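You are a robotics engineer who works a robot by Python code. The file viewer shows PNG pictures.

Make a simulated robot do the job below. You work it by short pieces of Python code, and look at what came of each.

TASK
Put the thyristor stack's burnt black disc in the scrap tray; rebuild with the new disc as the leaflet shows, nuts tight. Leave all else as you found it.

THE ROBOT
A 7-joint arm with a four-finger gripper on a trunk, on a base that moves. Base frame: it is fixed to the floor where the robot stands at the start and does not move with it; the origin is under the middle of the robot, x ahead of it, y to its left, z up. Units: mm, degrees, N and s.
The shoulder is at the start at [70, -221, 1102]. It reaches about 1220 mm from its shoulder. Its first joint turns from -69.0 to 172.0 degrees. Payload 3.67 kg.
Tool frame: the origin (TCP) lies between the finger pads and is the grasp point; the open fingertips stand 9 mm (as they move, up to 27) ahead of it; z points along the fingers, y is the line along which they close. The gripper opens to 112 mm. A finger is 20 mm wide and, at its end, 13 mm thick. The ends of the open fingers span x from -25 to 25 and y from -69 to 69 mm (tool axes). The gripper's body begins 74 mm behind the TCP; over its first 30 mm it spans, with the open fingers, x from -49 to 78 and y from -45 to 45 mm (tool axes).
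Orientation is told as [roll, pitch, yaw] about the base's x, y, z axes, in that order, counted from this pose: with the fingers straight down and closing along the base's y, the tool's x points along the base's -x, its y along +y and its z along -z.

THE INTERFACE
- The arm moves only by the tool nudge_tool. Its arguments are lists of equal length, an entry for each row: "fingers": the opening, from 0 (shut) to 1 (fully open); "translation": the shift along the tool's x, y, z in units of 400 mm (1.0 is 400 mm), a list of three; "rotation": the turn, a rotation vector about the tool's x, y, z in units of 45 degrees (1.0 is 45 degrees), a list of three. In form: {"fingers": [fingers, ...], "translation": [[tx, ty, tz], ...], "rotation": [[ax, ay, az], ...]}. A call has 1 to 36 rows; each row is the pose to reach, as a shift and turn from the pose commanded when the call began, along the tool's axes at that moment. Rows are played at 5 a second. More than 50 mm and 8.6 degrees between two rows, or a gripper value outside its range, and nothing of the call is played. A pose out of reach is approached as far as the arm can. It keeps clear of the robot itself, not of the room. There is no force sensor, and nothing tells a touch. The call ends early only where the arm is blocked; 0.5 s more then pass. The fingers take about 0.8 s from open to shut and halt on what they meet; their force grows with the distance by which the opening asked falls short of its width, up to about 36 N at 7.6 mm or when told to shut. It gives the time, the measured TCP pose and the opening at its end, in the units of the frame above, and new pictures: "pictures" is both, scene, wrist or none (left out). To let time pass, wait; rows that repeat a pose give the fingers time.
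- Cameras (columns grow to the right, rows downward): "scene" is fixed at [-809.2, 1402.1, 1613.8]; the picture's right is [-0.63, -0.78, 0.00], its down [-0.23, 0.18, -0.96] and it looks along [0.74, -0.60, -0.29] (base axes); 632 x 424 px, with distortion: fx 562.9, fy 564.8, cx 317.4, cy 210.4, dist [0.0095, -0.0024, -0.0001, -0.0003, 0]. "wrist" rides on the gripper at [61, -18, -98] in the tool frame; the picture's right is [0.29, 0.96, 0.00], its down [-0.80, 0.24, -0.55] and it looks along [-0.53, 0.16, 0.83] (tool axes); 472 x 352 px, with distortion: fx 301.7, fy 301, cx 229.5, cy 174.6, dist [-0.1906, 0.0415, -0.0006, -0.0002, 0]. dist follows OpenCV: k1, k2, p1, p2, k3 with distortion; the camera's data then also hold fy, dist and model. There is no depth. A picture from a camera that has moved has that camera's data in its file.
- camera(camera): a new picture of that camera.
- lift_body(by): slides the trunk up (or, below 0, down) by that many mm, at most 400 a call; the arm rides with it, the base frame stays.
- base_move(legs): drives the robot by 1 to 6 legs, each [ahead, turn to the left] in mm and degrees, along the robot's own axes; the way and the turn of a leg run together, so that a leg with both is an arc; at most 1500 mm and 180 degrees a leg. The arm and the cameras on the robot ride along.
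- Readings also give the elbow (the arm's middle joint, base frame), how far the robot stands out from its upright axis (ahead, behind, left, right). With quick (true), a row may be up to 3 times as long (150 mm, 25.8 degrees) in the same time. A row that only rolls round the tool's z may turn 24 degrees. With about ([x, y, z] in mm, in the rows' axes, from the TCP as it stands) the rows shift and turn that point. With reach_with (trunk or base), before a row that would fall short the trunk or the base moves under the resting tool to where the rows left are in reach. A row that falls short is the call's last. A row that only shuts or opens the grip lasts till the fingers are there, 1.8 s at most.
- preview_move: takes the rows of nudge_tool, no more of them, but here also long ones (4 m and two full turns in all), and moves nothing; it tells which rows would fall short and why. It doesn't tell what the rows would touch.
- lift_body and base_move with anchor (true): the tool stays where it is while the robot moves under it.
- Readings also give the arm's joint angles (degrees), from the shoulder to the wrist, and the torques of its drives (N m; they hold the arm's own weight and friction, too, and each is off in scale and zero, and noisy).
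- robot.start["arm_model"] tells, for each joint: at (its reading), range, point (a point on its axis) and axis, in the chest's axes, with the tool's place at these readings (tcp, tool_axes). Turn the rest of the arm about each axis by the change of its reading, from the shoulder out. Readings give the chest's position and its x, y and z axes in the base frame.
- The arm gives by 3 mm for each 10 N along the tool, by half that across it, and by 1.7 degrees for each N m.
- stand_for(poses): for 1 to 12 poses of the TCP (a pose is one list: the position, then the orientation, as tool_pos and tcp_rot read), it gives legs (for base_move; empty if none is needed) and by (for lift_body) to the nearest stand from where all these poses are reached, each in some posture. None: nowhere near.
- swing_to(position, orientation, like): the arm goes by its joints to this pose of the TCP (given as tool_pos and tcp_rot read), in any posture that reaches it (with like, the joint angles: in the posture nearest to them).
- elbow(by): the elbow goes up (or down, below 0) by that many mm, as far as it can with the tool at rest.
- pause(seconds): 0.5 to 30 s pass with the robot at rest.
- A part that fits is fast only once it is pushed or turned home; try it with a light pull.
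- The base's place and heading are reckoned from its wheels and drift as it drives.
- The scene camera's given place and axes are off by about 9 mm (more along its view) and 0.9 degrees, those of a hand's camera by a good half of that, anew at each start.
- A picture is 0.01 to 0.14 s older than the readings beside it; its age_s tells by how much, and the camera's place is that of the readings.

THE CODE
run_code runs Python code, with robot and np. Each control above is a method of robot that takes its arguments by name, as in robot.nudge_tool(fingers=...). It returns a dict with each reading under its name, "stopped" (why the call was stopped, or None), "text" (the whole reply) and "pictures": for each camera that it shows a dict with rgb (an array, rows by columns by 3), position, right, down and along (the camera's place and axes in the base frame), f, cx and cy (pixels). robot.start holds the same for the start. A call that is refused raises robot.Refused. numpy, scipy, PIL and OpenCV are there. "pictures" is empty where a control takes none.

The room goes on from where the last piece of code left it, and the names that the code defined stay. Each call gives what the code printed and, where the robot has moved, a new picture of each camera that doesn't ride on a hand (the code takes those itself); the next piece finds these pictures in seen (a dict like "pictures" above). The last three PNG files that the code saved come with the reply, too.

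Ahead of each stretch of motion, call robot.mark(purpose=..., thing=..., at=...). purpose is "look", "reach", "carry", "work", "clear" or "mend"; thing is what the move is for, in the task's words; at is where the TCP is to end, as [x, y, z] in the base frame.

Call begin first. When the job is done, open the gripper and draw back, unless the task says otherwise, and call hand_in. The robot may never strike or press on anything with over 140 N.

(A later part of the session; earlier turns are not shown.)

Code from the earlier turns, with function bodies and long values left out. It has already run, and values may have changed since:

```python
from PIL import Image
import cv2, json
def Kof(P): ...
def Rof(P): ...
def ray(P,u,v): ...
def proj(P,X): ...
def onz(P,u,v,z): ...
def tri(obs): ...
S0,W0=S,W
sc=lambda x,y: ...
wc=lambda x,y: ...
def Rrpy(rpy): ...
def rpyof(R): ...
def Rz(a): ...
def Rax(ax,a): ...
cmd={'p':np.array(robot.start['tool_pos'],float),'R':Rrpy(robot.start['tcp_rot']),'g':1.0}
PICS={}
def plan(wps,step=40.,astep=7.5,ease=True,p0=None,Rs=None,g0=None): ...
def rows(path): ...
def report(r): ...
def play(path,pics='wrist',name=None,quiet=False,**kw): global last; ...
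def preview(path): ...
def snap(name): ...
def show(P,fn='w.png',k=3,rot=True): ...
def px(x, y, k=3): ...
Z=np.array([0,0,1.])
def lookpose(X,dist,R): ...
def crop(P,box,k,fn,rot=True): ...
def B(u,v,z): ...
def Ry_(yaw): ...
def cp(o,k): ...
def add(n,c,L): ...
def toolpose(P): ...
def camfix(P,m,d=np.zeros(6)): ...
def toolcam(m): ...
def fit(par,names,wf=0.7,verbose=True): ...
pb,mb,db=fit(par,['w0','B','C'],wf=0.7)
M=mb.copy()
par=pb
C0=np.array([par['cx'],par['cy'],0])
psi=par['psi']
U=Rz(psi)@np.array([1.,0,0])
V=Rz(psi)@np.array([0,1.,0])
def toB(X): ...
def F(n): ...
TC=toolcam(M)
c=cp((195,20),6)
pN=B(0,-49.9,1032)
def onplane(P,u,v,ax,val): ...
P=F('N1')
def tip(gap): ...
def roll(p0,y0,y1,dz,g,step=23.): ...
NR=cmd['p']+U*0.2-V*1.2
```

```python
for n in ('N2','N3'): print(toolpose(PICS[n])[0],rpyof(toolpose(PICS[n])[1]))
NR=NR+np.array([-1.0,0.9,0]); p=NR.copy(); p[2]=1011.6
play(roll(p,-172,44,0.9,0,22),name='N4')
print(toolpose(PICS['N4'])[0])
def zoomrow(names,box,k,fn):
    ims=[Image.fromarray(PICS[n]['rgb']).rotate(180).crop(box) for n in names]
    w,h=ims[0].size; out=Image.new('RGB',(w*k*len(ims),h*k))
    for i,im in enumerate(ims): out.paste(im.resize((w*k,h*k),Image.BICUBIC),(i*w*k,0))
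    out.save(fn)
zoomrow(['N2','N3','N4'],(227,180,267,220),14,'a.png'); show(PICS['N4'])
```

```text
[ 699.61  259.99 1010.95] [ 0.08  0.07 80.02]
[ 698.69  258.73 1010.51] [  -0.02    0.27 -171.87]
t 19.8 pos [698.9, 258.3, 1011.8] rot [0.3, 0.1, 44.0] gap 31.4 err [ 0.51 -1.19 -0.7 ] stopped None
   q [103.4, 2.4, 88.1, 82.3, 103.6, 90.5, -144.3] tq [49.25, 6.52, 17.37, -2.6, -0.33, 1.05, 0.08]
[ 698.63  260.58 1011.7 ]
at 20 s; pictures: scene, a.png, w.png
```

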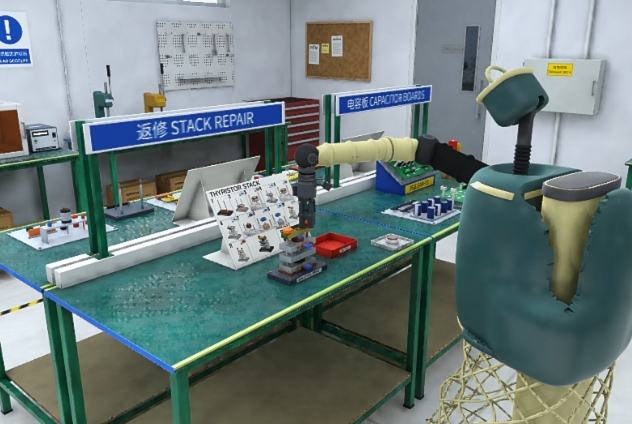

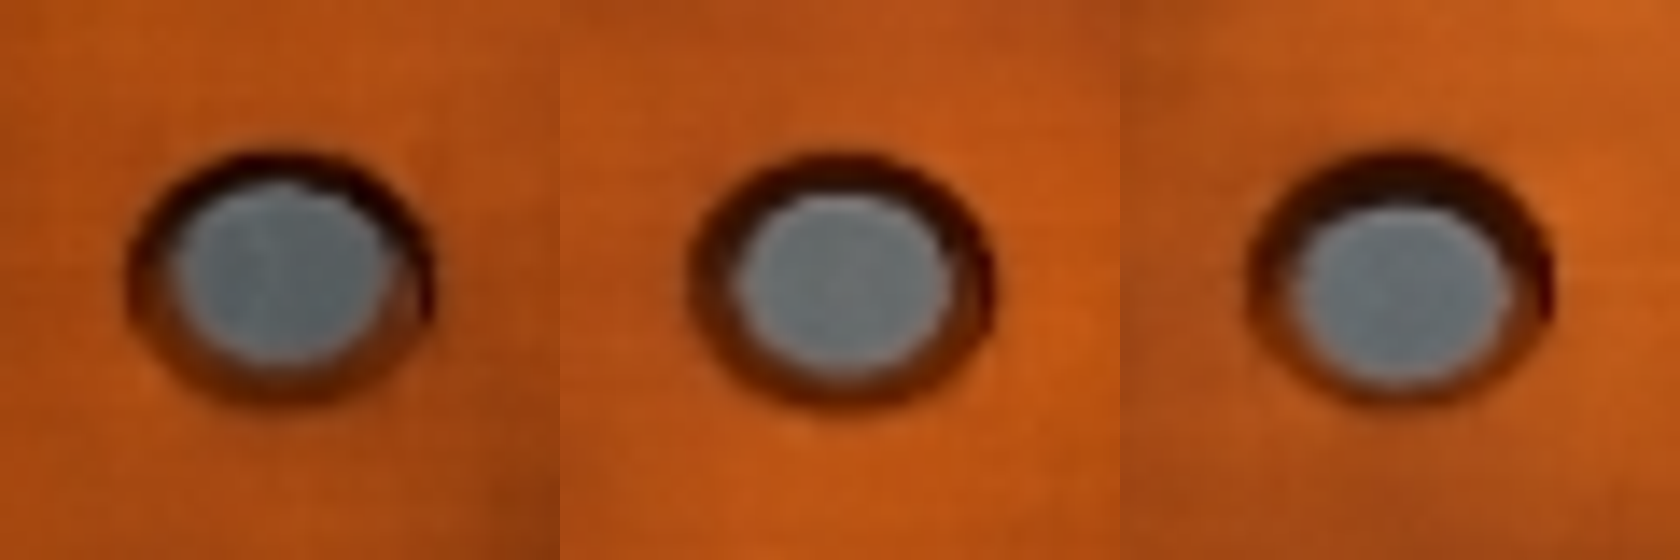

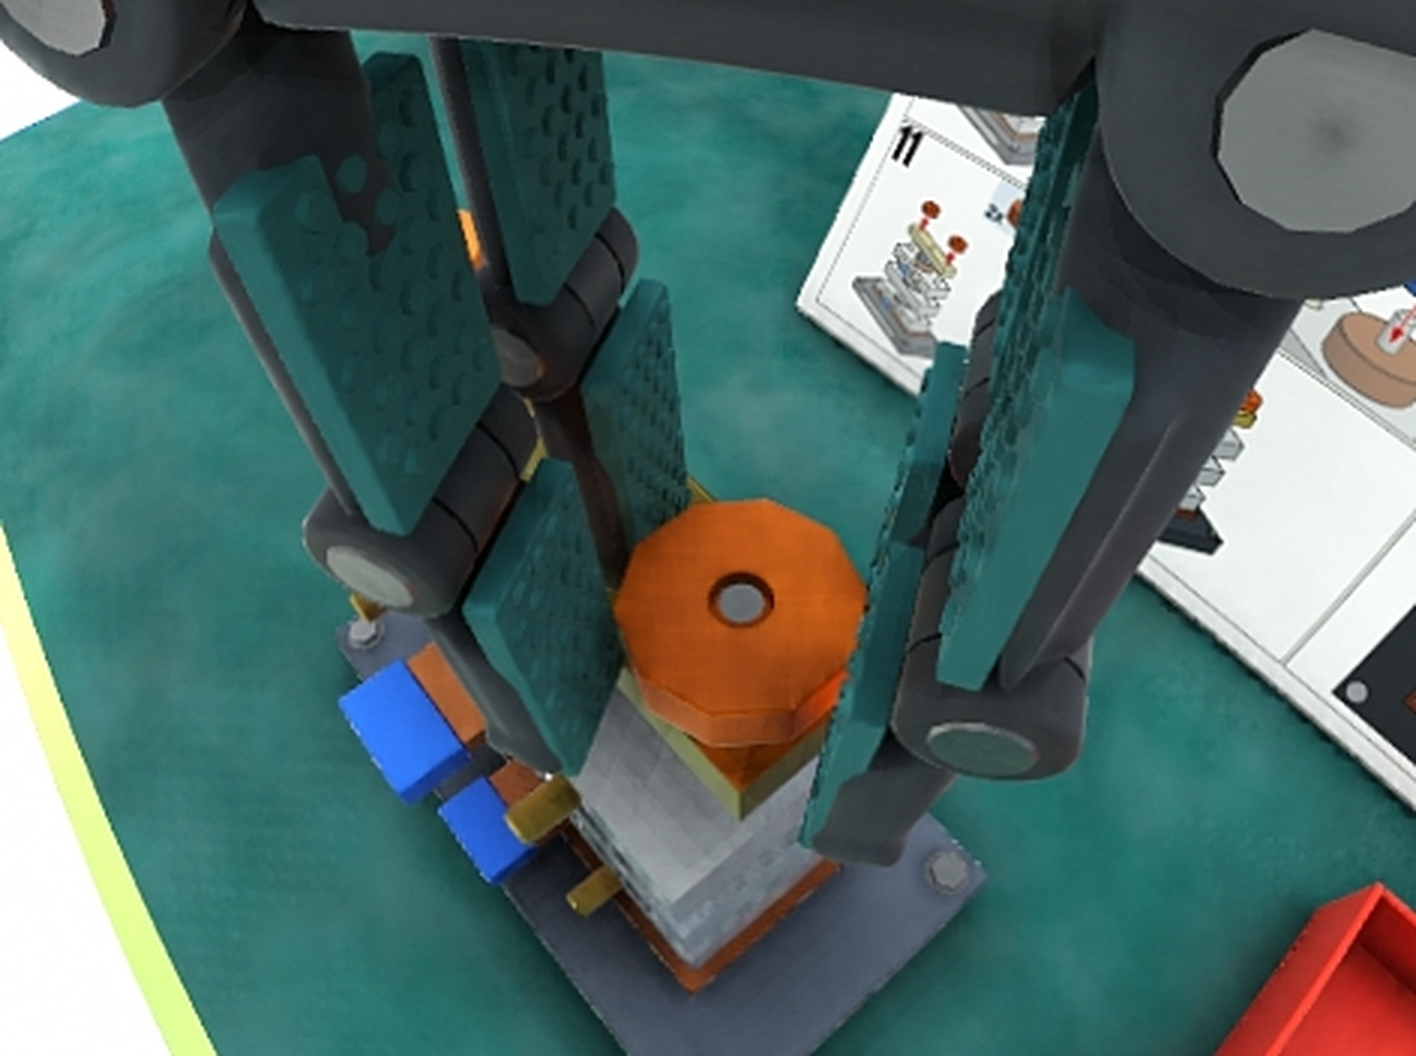

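```python
from scipy import ndimage as ndi
def bore(n,c=(247,200),r=15):
    im=np.ascontiguousarray(PICS[n]['rgb'][::-1,::-1])[c[1]-r:c[1]+r+1,c[0]-r:c[0]+r+1].astype(np.float32)
    k=8; big=cv2.resize(im,None,fx=k,fy=k,interpolation=cv2.INTER_CUBIC)
    d=big[...,0]-big[...,2]; ref=np.median(np.r_[d[:8].ravel(),d[-8:].ravel(),d[:,:8].ravel(),d[:,-8:].ravel()])
    m=ndi.binary_fill_holes(d<ref*0.75); lab,nl=ndi.label(m)
    if nl==0: return None
    m=lab==1+np.argmax(ndi.sum(m,lab,range(1,nl+1))); ys,xs=np.nonzero(m)
    f=lambda x,y:(c[0]-r+(x+.5)/k-.5,c[1]-r+(y+.5)/k-.5)
    h=f(xs.mean(),ys.mean()); dia=(xs.max()-xs.min()+1)/k
    b=big[...,2]; bm=np.percentile(b[m],97); g=m&(b>(bm+np.percentile(b[m],10))/2)
    yy,xx=np.nonzero(g); mid=np.abs(xx-np.median(xx))<k*1.5; top=f(xx[mid].mean(),yy[mid].min()-.5)
    return dict(hole=np.round(h,2),dia=dia,top=round(top[1]-h[1],2),b=round(float(bm)),rod=np.round(f(xx.mean(),yy.mean()),2))
for n in ('N2','N3','N4'): print(bore(n))
PITCH=1.25
GO=46/112
def unstroke(P,z,y0,y1,name,pull=1.5):
    # from the end of the last stroke: ease, open, wind back, shut, turn
    p=P.copy(); p[2]=z
    path=[(p,Ry_(y1),GO)]+roll(p,y1,y0,0,GO,23.5)+[(p,Ry_(y0),0.0)]
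    rise=PITCH*(y1-y0)/360
    path+=roll(p,y0,y1,rise+pull,0,23.5)
    r=play(path,name=name); print('   ',name,bore(name),toolpose(PICS[name])[0]); return z+rise
zR=1011+PITCH*0.9
zR=unstroke(NR,zR,-280,44,'R2')
zoomrow(['N4','R2'],(197,155,297,255),8,'a.png')
```

```text
{'hole': array([246.81, 199.32]), 'dia': np.float64(23.25), 'top': np.float64(-6.82), 'b': 101, 'rod': array([246.65, 199.13])}
{'hole': array([246.49, 199.55]), 'dia': np.float64(22.875), 'top': np.float64(-6.17), 'b': 111, 'rod': array([246.76, 199.78])}
{'hole': array([246.54, 199.21]), 'dia': np.float64(22.375), 'top': np.float64(-5.08), 'b': 115, 'rod': array([246.6 , 200.54])}
t 27.1 pos [698.8, 261.0, 1013.7] rot [0.1, 0.0, 44.1] gap 30.8 err [ 0.41  1.51 -1.05] stopped None
   q [103.3, 2.4, 88.4, 82.2, 103.4, 90.8, -144.4] tq [45.81, 5.01, 15.68, -1.89, 0.21, 0.96, 0.05]
    R2 {'hole': array([246.71, 201.41]), 'dia': np.float64(22.75), 'top': np.float64(-4.16), 'b': 92, 'rod': array([246.99, 203.6 ])} [ 698.59  259.12 1012.3 ]
at 27 s; pictures: scene, a.png
```

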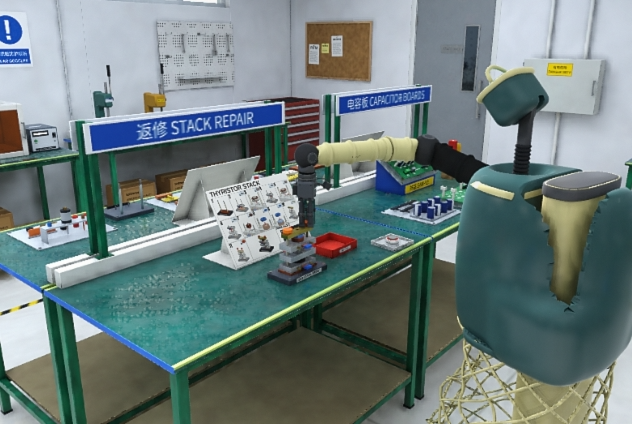

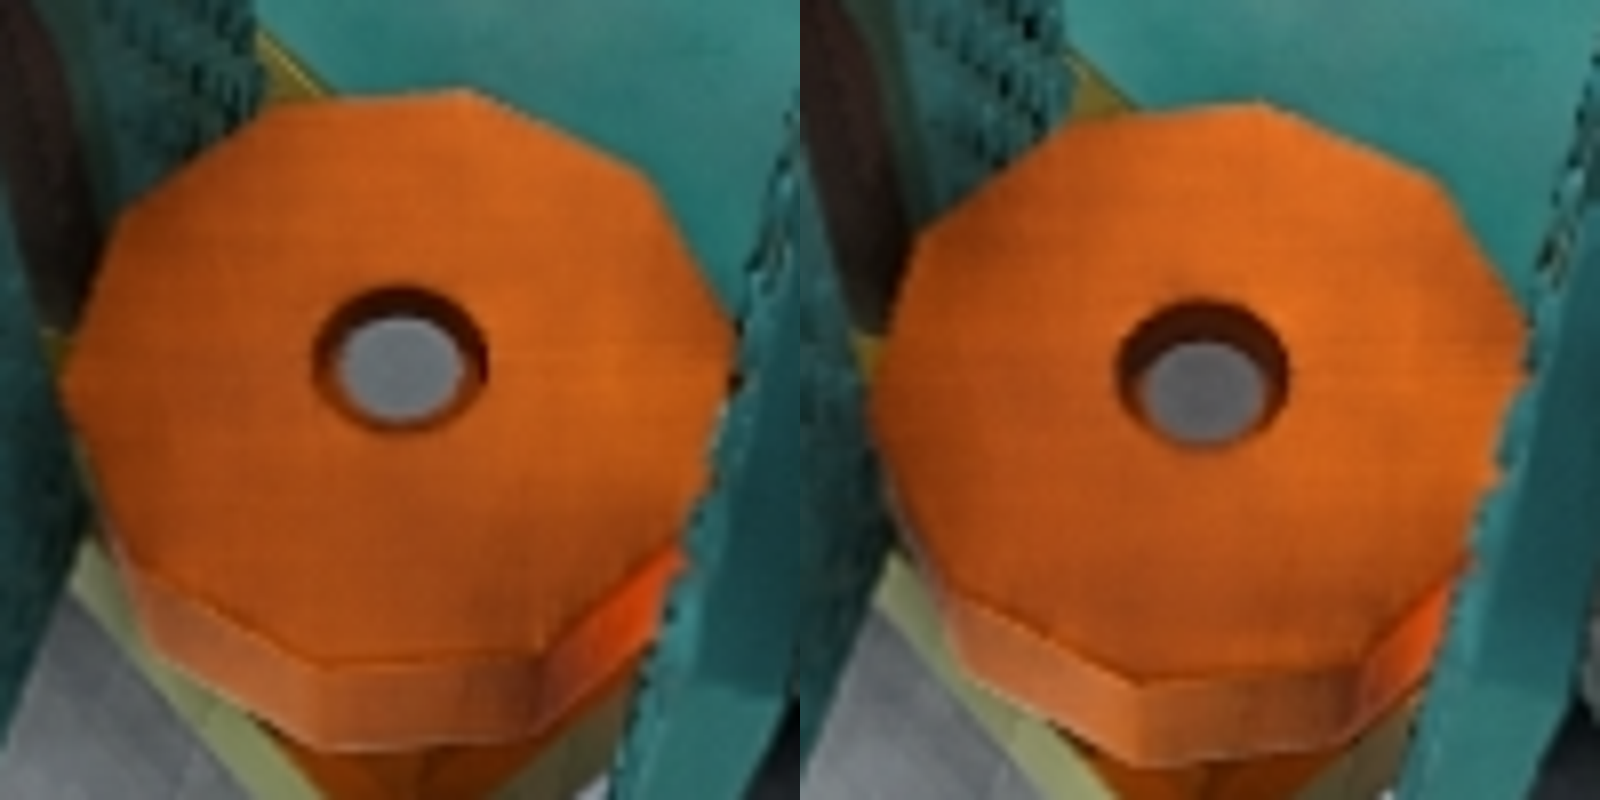

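```python
prev=bore('R2')['top']; names=['R2']
for i in range(3,6):
    zR=unstroke(NR,zR,-280,44,f'R{i}',pull=2.2); names.append(f'R{i}')
    t=bore(f'R{i}')['top']
    if not 0.4<t-prev<2.1: break
    prev=t
zoomrow(names,(222,175,272,225),8,'a.png'); show(PICS[names[-1]])
```

```text
t 35.5 pos [698.7, 258.5, 1015.1] rot [0.2, 0.1, 44.3] gap 30.1 err [ 0.31 -0.99 -1.48] stopped None
   q [103.1, 2.5, 88.7, 82.3, 103.2, 91.0, -144.5] tq [47.16, 5.52, 17.23, -3.15, -0.03, 1.01, -0.01]
    R3 {'hole': array([246.49, 200.72]), 'dia': np.float64(22.625), 'top': np.float64(-2.72), 'b': 56, 'rod': array([246.66, 204.5 ])} [ 698.74  258.93 1014.84]
t 42.9 pos [698.5, 259.7, 1016.6] rot [0.2, 0.0, 44.2] gap 30.1 err [ 0.11  0.21 -1.1 ] stopped None
   q [102.8, 2.5, 89.4, 82.1, 102.9, 91.5, -144.4] tq [48.95, 5.82, 17.91, -2.95, -0.18, 0.74, -0.04]
    R4 {'hole': array([246. , 202.2]), 'dia': np.float64(22.0), 'top': np.float64(-1.2), 'b': 41, 'rod': array([245.42, 206.73])} [ 700.29  260.17 1015.72]
t 50.3 pos [697.5, 258.0, 1018.7] rot [-0.1, -0.1, 43.8] gap 31.7 err [-0.89 -1.49 -0.12] stopped None
   q [102.8, 2.4, 89.5, 82.3, 102.6, 91.7, -143.9] tq [44.59, 1.39, 15.37, -2.16, 0.35, -0.22, 0.05]
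    R5 {'hole': array([246.09, 199.39]), 'dia': np.float64(21.5), 'top': np.float64(2.24), 'b': 25, 'rod': array([244.92, 205.23])} [ 698.69  260.01 1018.07]
at 50 s; pictures: scene, a.png, w.png
```

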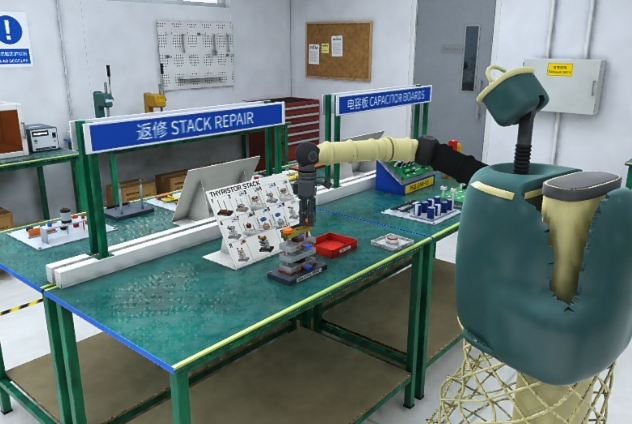

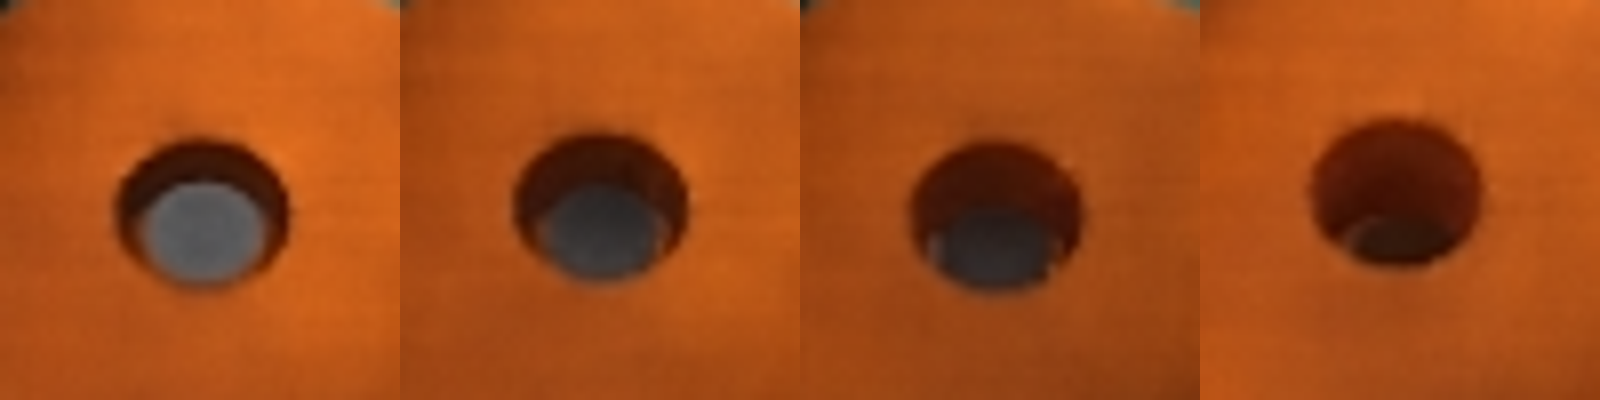

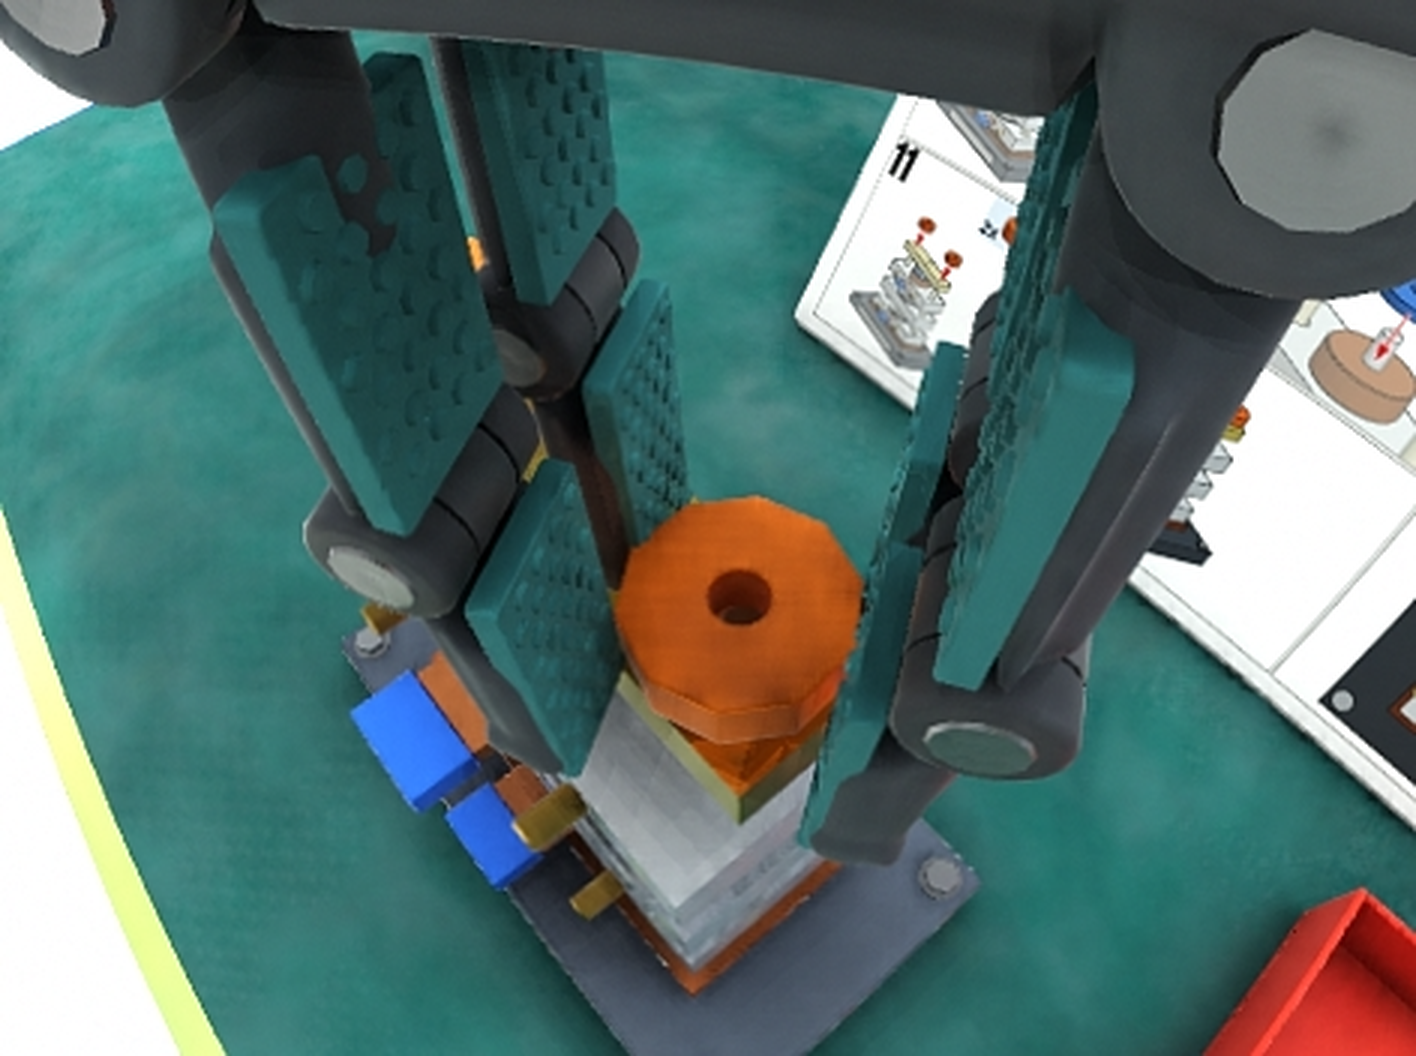

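```python
SC={}
def scene(name,n=4):
    ims=[robot.camera(camera='scene')['pictures']['scene'] for _ in range(n)]
    SC[name]=dict(ims[0],rgb=np.mean([i['rgb'] for i in ims],0).astype(np.uint8),tp=cmd['p'].copy(),tR=cmd['R'].copy()); return SC[name]
def gam(P,g=0.55): return dict(P,rgb=(255*(P['rgb']/255.)**g).astype(np.uint8))
s=scene('y44'); crop(gam(s),(285,150,335,235),16,'a.png',rot=False)
crop(gam(S0),(320,140,380,215),16,'b.png',rot=False)
PB=F('B')
print('red tray',[toB(onz(PB,*px(*p),855)).round(0) for p in [(82,622),(388,653),(295,988)]],[toB(onz(PB,*px(*p),821)).round(0) for p in [(408,688),(333,1000)]])
print('edge',[toB(onz(PB,*px(*p),821)).round(0) for p in [(300,420),(1200,480)]],[toB(onz(F('C'),*px(*p),821)).round(0) for p in [(565,50),(320,1050)]])
print('leaflet',[toB(onz(F('w0'),*px(*p),821)).round(0) for p in [(655,270),(1257,318)]])
print('white',[toB(onz(PB,*px(*p),821)).round(0) for p in [(30,603),(100,490)]],toB(onz(PB,*px(0,470),845)))
```

```text
red tray [array([  -3., -343.,  855.]), array([  -5., -185.,  855.]), array([ 131., -186.,  855.])] [array([  -4., -187.,  821.]), array([ 131., -185.,  821.])]
edge [array([-157., -299.,  821.]), array([-154.,  197.,  821.])] [array([-157.,  445.,  821.]), array([-157., -188.,  821.])]
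leaflet [array([186., 124., 821.]), array([ 190., -298.,  821.])]
white [array([ -25., -416.,  821.]), array([-100., -408.,  821.])] [ -93.09 -461.66  845.  ]
at 50 s; pictures: a.png, b.png
```

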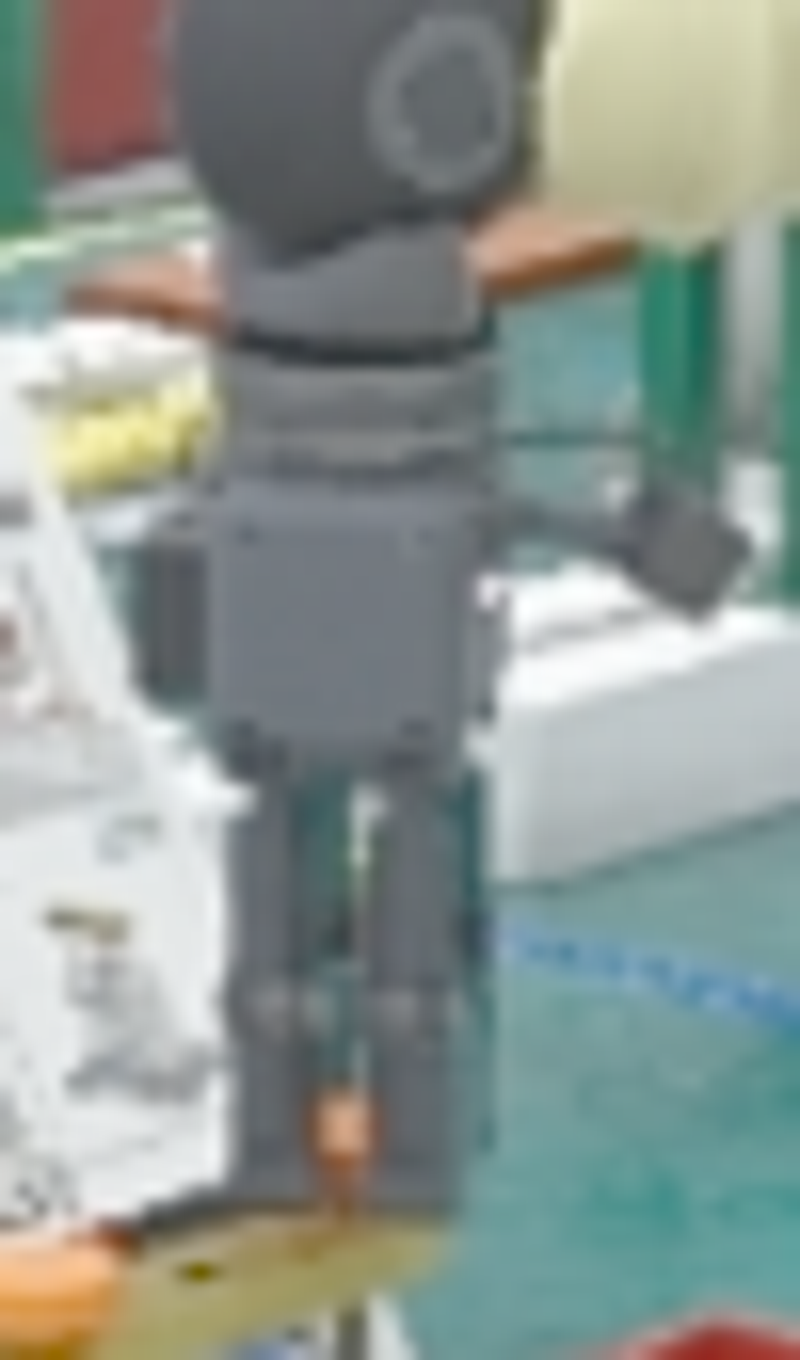

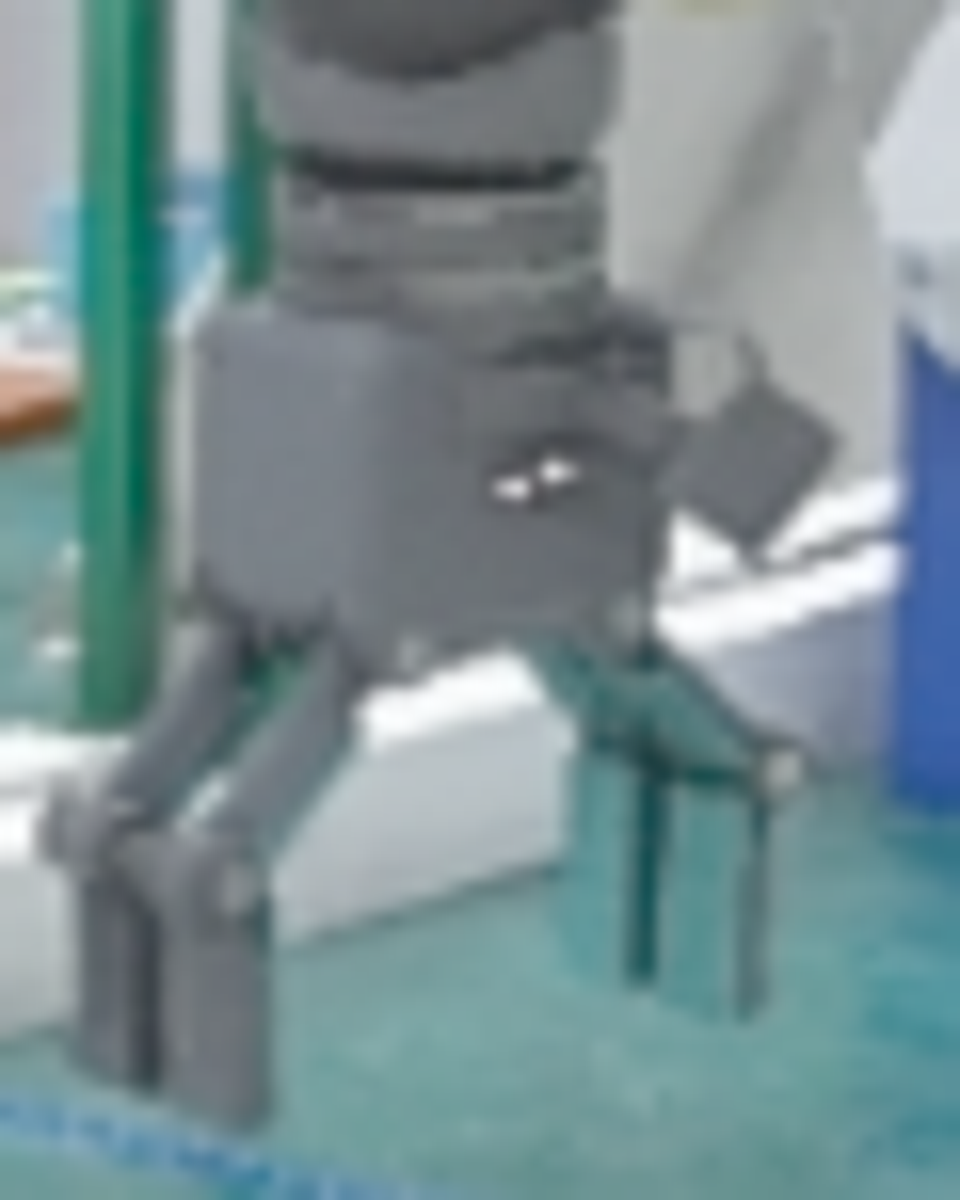

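```python
YW=psi-90
robot.mark(purpose='carry',thing='right nut',at=B(-115,-115,850.5).tolist())
p=cmd['p'].copy()
play(plan([(p+Z*5,None,None,5),(p+Z*24,None,None,10)]),name='R6'); show(PICS['R6']); print(bore('R6'))
```

```text
t 51.2 pos [698.2, 258.9, 1043.3] rot [0.0, -0.1, 43.8] gap 31.7 err [-0.19 -0.59  0.47] stopped None
   q [104.2, 2.3, 90.4, 81.4, 103.9, 93.0, -144.3] tq [45.89, 2.74, 15.11, -3.27, -0.12, 0.0, 0.08]
{'hole': array([246.02, 198.9 ]), 'dia': np.float64(21.875), 'top': np.float64(-9.77), 'b': 19, 'rod': array([246.17, 204.16])}
at 51 s; pictures: scene, w.png
```

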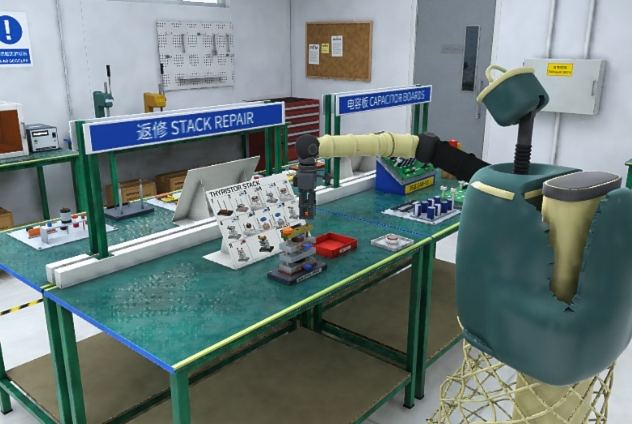

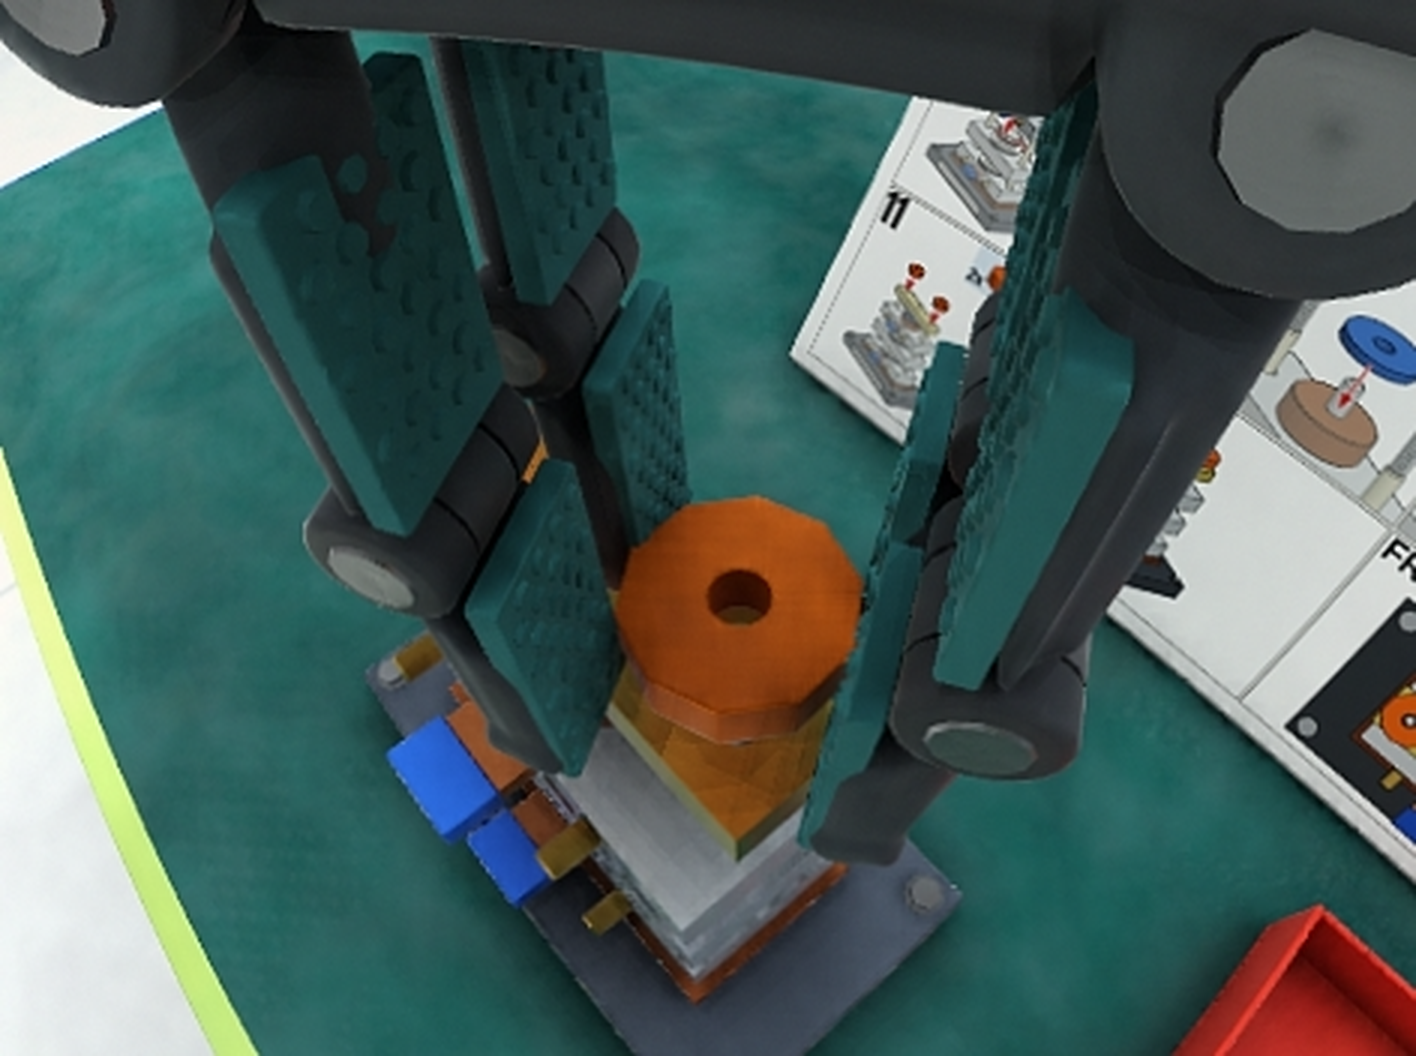

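```python
def flow(pts,yaw=None,g=None,rot=(0.1,0.85),gw=(0.0,0.7),r=35.,vmax=42.,v0=12.,v1=6.,acc=9.,astep=8.2,y0=None):
    """rounded polyline from the commanded pose; yaw=(from,to) turns over the share rot of the way; g is reached over the share gw"""
    P=[cmd['p'].copy()]+[np.array(p,float) for p in pts]; D=[P[0]]
    for i in range(1,len(P)-1):
        a,b=P[i-1]-P[i],P[i+1]-P[i]; la,lb=np.linalg.norm(a),np.linalg.norm(b)
        ra=min(r,la*(0.5 if i>1 else 0.6)); rb=min(r,lb*(0.5 if i<len(P)-2 else 0.6))
        A,Bq=P[i]+a/la*ra,P[i]+b/lb*rb
        for t in np.linspace(0,1,20): D.append((1-t)**2*A+2*t*(1-t)*P[i]+t*t*Bq)
    D.append(P[-1]); D=np.array(D); s=np.r_[0,np.cumsum(np.linalg.norm(np.diff(D,axis=0),axis=1))]; L=s[-1]
    ss=np.linspace(0,L,2000); fr=ss/L
    cl=lambda f,w:np.clip((f-w[0])/(w[1]-w[0]),0,1)
    ya=np.zeros_like(ss) if yaw is None else yaw[0]+(yaw[1]-yaw[0])*cl(fr,rot)
    v=np.minimum(vmax,np.minimum(np.sqrt(v0**2+2*acc*ss),np.sqrt(v1**2+2*acc*(L-ss))))
    dt=np.maximum(np.diff(ss)/v[1:],np.abs(np.diff(ya))/astep); T=np.r_[0,np.cumsum(dt)]; n=int(np.ceil(T[-1]))
    out=[]
    for k in range(1,n+1):
        x=np.interp(T[-1]*k/n,T,ss); p=np.array([np.interp(x,s,D[:,j]) for j in range(3)])
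        R=cmd['R'] if yaw is None else Ry_(np.interp(x,ss,ya))
        gg=cmd['g'] if g is None else cmd['g']+(g-cmd['g'])*cl(x/L,gw)
        out.append((p,R,gg))
    return out
PNR=B(-115,-115,850.5)
path=flow([B(-115,-115,1030),B(-115,-115,858)],yaw=(44,YW),rot=(0.03,0.62),r=70,v1=8)
path+=[(B(-115,-115,853),Ry_(YW),0),(PNR,Ry_(YW),0)]
print(len(path)); play(path,name='R7'); show(PICS['R7']); print(bore('R7'),toB(toolpose(PICS['R7'])[0]))
```

```text
22
t 55.9 pos [597.7, 171.9, 851.4] rot [0.0, 0.0, -78.1] gap 31.7 err [-1.77 -0.84  0.9 ] stopped None
   q [104.5, 10.9, 71.6, 106.2, 100.0, 71.4, -10.4] tq [42.18, 1.2, 15.1, -3.56, -0.05, 0.0, 0.05]
{'hole': array([245.77, 199.01]), 'dia': np.float64(22.5), 'top': np.float64(-9.89), 'b': 27, 'rod': array([245.06, 203.12])} [-116.09 -115.52  850.61]
at 56 s; pictures: scene, w.png
```

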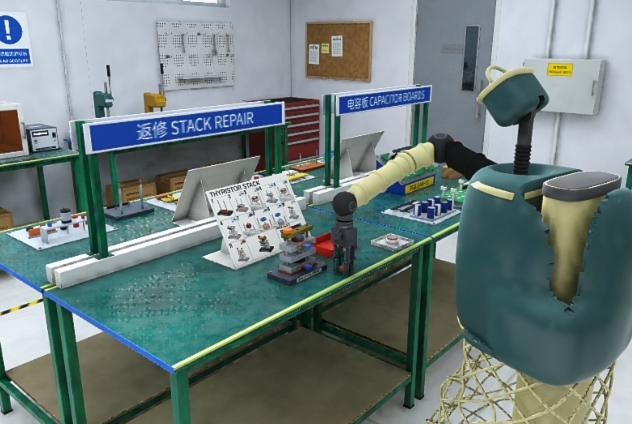

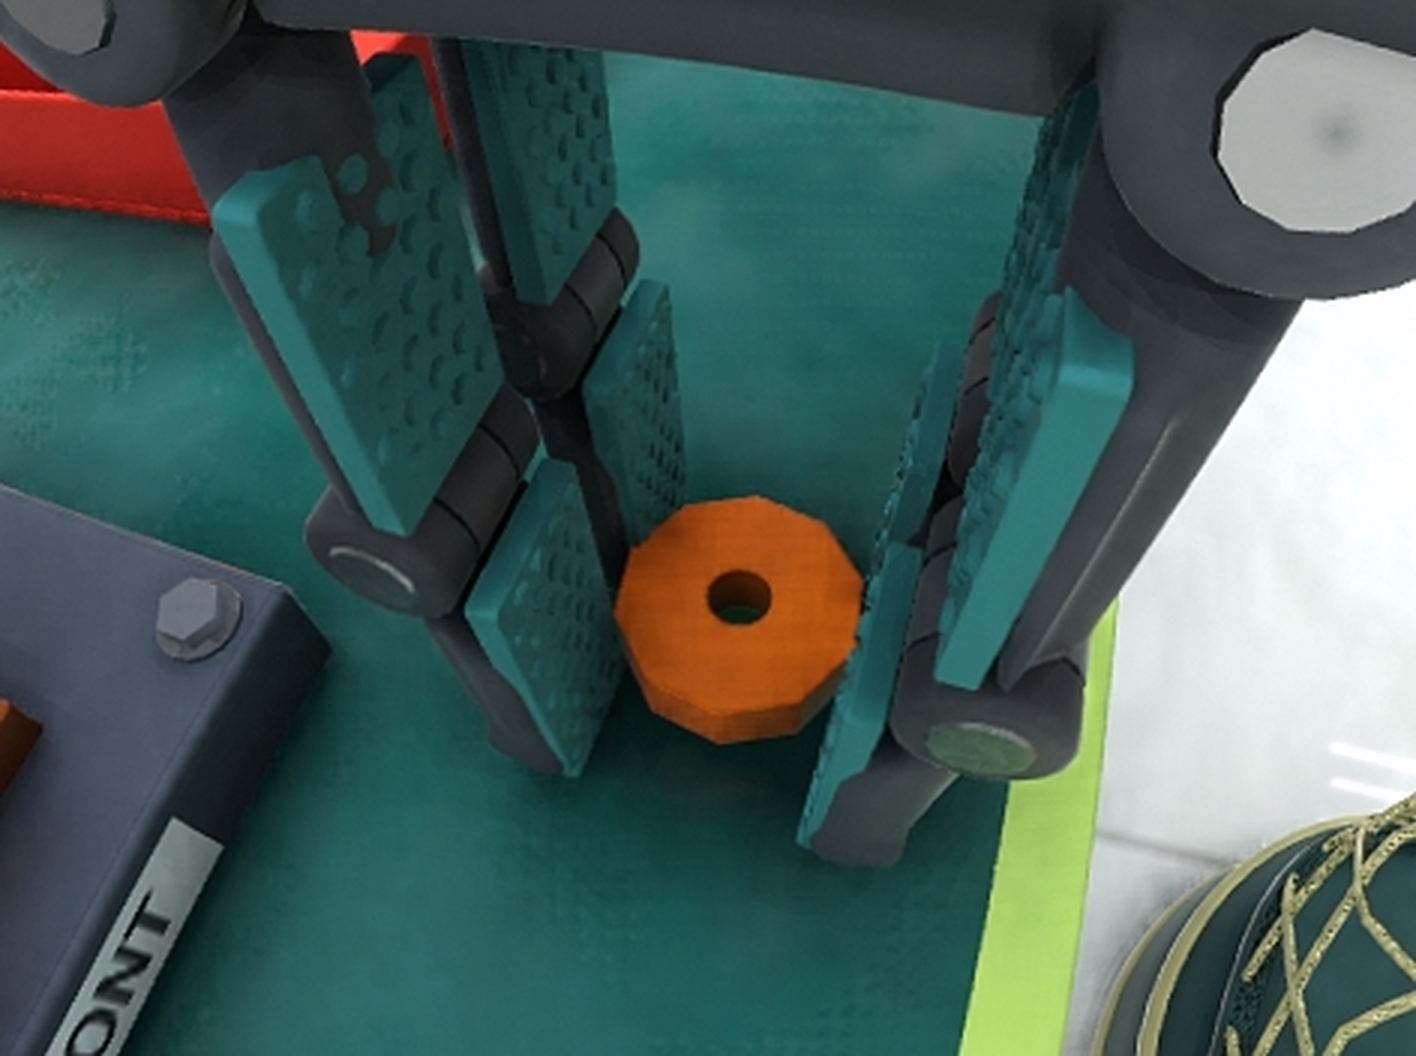

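```python
P=F('R7')
def online(P,u,v,uu,vv):
    o,d=ray(P,u,v); X=B(uu,vv,0); t=((X-o)[:2]@d[:2])/(d[:2]@d[:2]); return toB(o+t*d)
print(online(P,*px(283,588),-54.6,-99),online(P,*px(330,650),-54.6,-99),online(P,*px(189,611),-45,-89.7))
print(tri([(P,*px(189,611)),(F('C'),*cp((195,20),6)(166,1417)),(F('B'),*cp((180,135),8)(238,531)),(F('w0'),*cp((200,60),8)(1088,1030))]))
# nut in hand
h=bore('R7')['hole']; print(onplane(TC,471-h[0],351-h[1],0,0), onplane(TC,471-h[0],351-h[1],2,14))
```

```text
[-54.4  -98.6  837.47] [-54.29 -98.39 818.56] [-45.04 -89.81 840.51]
(array([662.45, 211.76, 841.02]), array([0.16, 0.07, 0.21, 0.36]))
[ 0.    0.24 11.81] [-1.2   0.58 14.  ]
at 56 s; pictures: none, as the robot has not moved
```

```python
PNR=B(-115,-115,848.2)
play([(PNR,Ry_(YW),0),(PNR,Ry_(YW),GO)],name='R8'); print(bore('R8'))
# left nut corners
c=cp((180,135),8)
for x,y in [(1240,213),(1296,150),(1392,125),(1492,155),(1560,222),(1573,308),(1523,375),(1420,398),(1317,370),(1243,298)]:
    q=toB(onz(F('B'),*c(x,y),997.2))-np.array([0,49.8,0]); print(np.hypot(q[0],q[1]).round(1),(np.degrees(np.arctan2(q[1],q[0]))%36).round(0),end=' | ')
robot.mark(purpose='reach',thing='left nut',at=B(0,49.8,1011).tolist())
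path=flow([B(-115,-115,1050),B(-10,40,1050),B(-0.3,49.6,1032)],yaw=(YW,-272),rot=(0.25,0.97),r=60,v1=10)
print(len(path)); play(path,name='Q1'); show(PICS['Q1'])
```

```text
t 56.5 pos [599.0, 172.2, 849.1] rot [0.0, 0.0, -78.1] gap 46.0 err [-0.47 -0.54  0.9 ] stopped None
   q [104.3, 10.9, 71.5, 106.1, 99.8, 71.3, -10.4] tq [42.7, 1.73, 15.31, -1.79, -0.08, 0.01, 0.23]
{'hole': array([246.03, 198.66]), 'dia': np.float64(22.625), 'top': np.float64(-9.66), 'b': 31, 'rod': array([244.02, 202.56])}
17.3 6.0 | 16.0 4.0 | 16.6 35.0 | 17.3 34.0 | 17.5 0.0 | 17.0 1.0 | 16.7 36.0 | 17.1 32.0 | 18.3 35.0 | 18.8 3.0 | 28
t 62.7 pos [677.1, 355.4, 1033.7] rot [0.1, 0.0, 88.0] gap 46.0 err [-1.45 -1.71  1.7 ] stopped None
   q [127.6, -14.8, 58.8, 72.0, 140.8, 70.4, 158.7] tq [40.28, 17.01, 6.84, -9.8, -0.15, 0.05, 0.12]
at 63 s; pictures: scene, w.png
```

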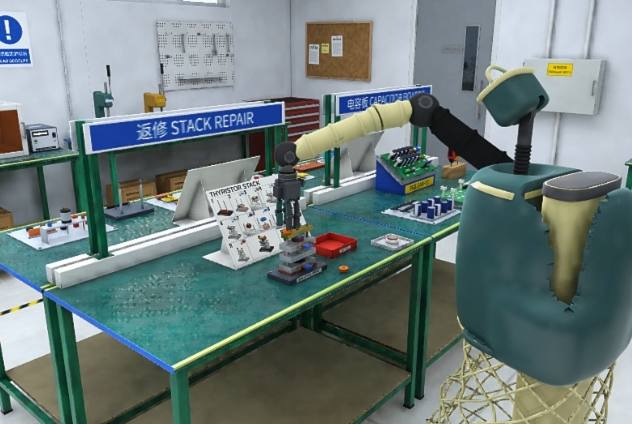

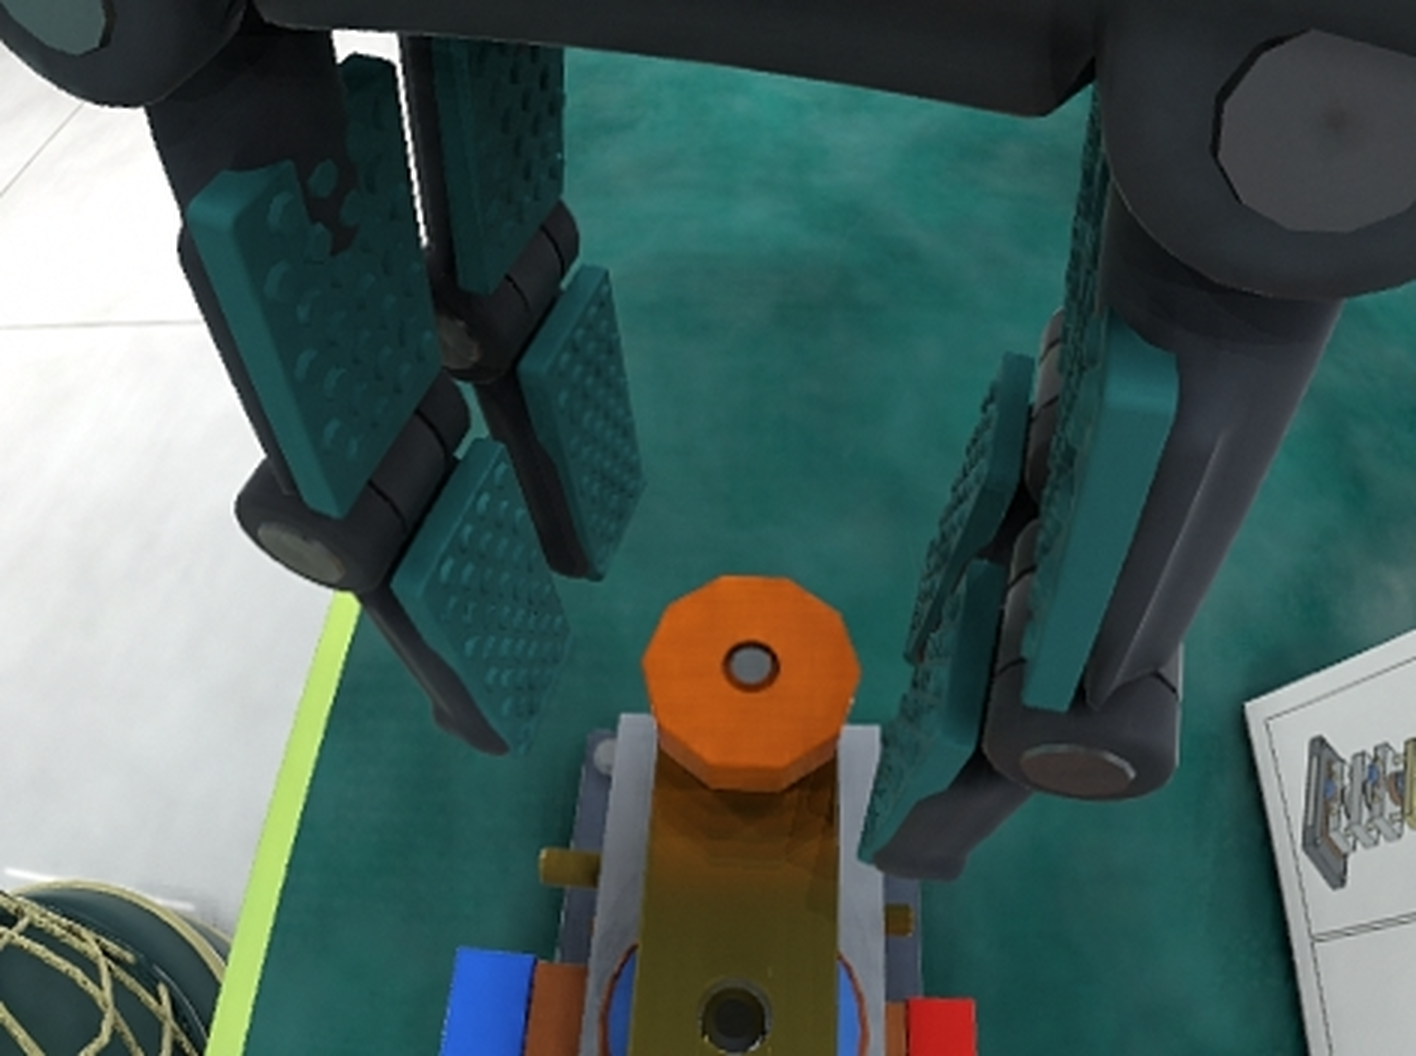

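```python
P=F('Q1'); tp,tR=toolpose(PICS['Q1']); X=onz(P,*px(751,666),997.2); off=X-tp; print(toB(X),toB(tp),off[:2])
NL=cmd['p'].copy(); NL[:2]+=off[:2]*0.8; NL[2]=1010.6; print(toB(NL),toB(NR))
Y0L=-278.35; Y1L=Y0L+324
play(plan([(NL,Ry_(Y0L+2),None)],step=12)+[(NL,Ry_(Y0L+2),0.0)],name='Q2'); print(bore('Q2'))
robot.mark(purpose='work',thing='left nut',at=NL.tolist())
play(roll(NL,Y0L+2,Y0L+12,0,0,10)+roll(NL,Y0L+12,Y1L+2,1.2,0,23),name='Q3'); print(bore('Q3'),toolpose(PICS['Q3'])[0])
show(PICS['Q3'])
```

```text
[  1.48  48.78 997.2 ] [  -0.22   47.91 1030.96] [1.49 1.19]
[   1.06   50.29 1010.6 ] [  -0.6   -50.02 1011.  ]
t 63.8 pos [677.9, 358.1, 1010.6] rot [0.3, 0.2, 83.7] gap 31.7 err [-1.85  0.04  0.  ] stopped None
   q [126.9, -15.7, 57.2, 72.2, 141.2, 68.8, 162.7] tq [40.35, 17.12, 7.56, -11.02, -0.46, -0.06, 0.14]
{'hole': array([246.67, 202.43]), 'dia': np.float64(23.125), 'top': np.float64(-6.81), 'b': 95, 'rod': array([246.35, 202.32])}
t 67.3 pos [679.4, 358.4, 1012.6] rot [0.3, 0.0, 47.9] gap 31.7 err [-0.35  0.34  0.8 ] stopped None
   q [101.8, -8.3, 90.6, 72.4, 101.7, 92.3, -147.0] tq [43.31, 6.24, 14.45, -1.5, -0.13, 1.32, 0.15]
{'hole': array([246.28, 202.66]), 'dia': np.float64(22.875), 'top': np.float64(-5.16), 'b': 98, 'rod': array([246.29, 203.88])} [ 679.05  358.75 1011.92]
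at 67 s; pictures: scene, w.png
```

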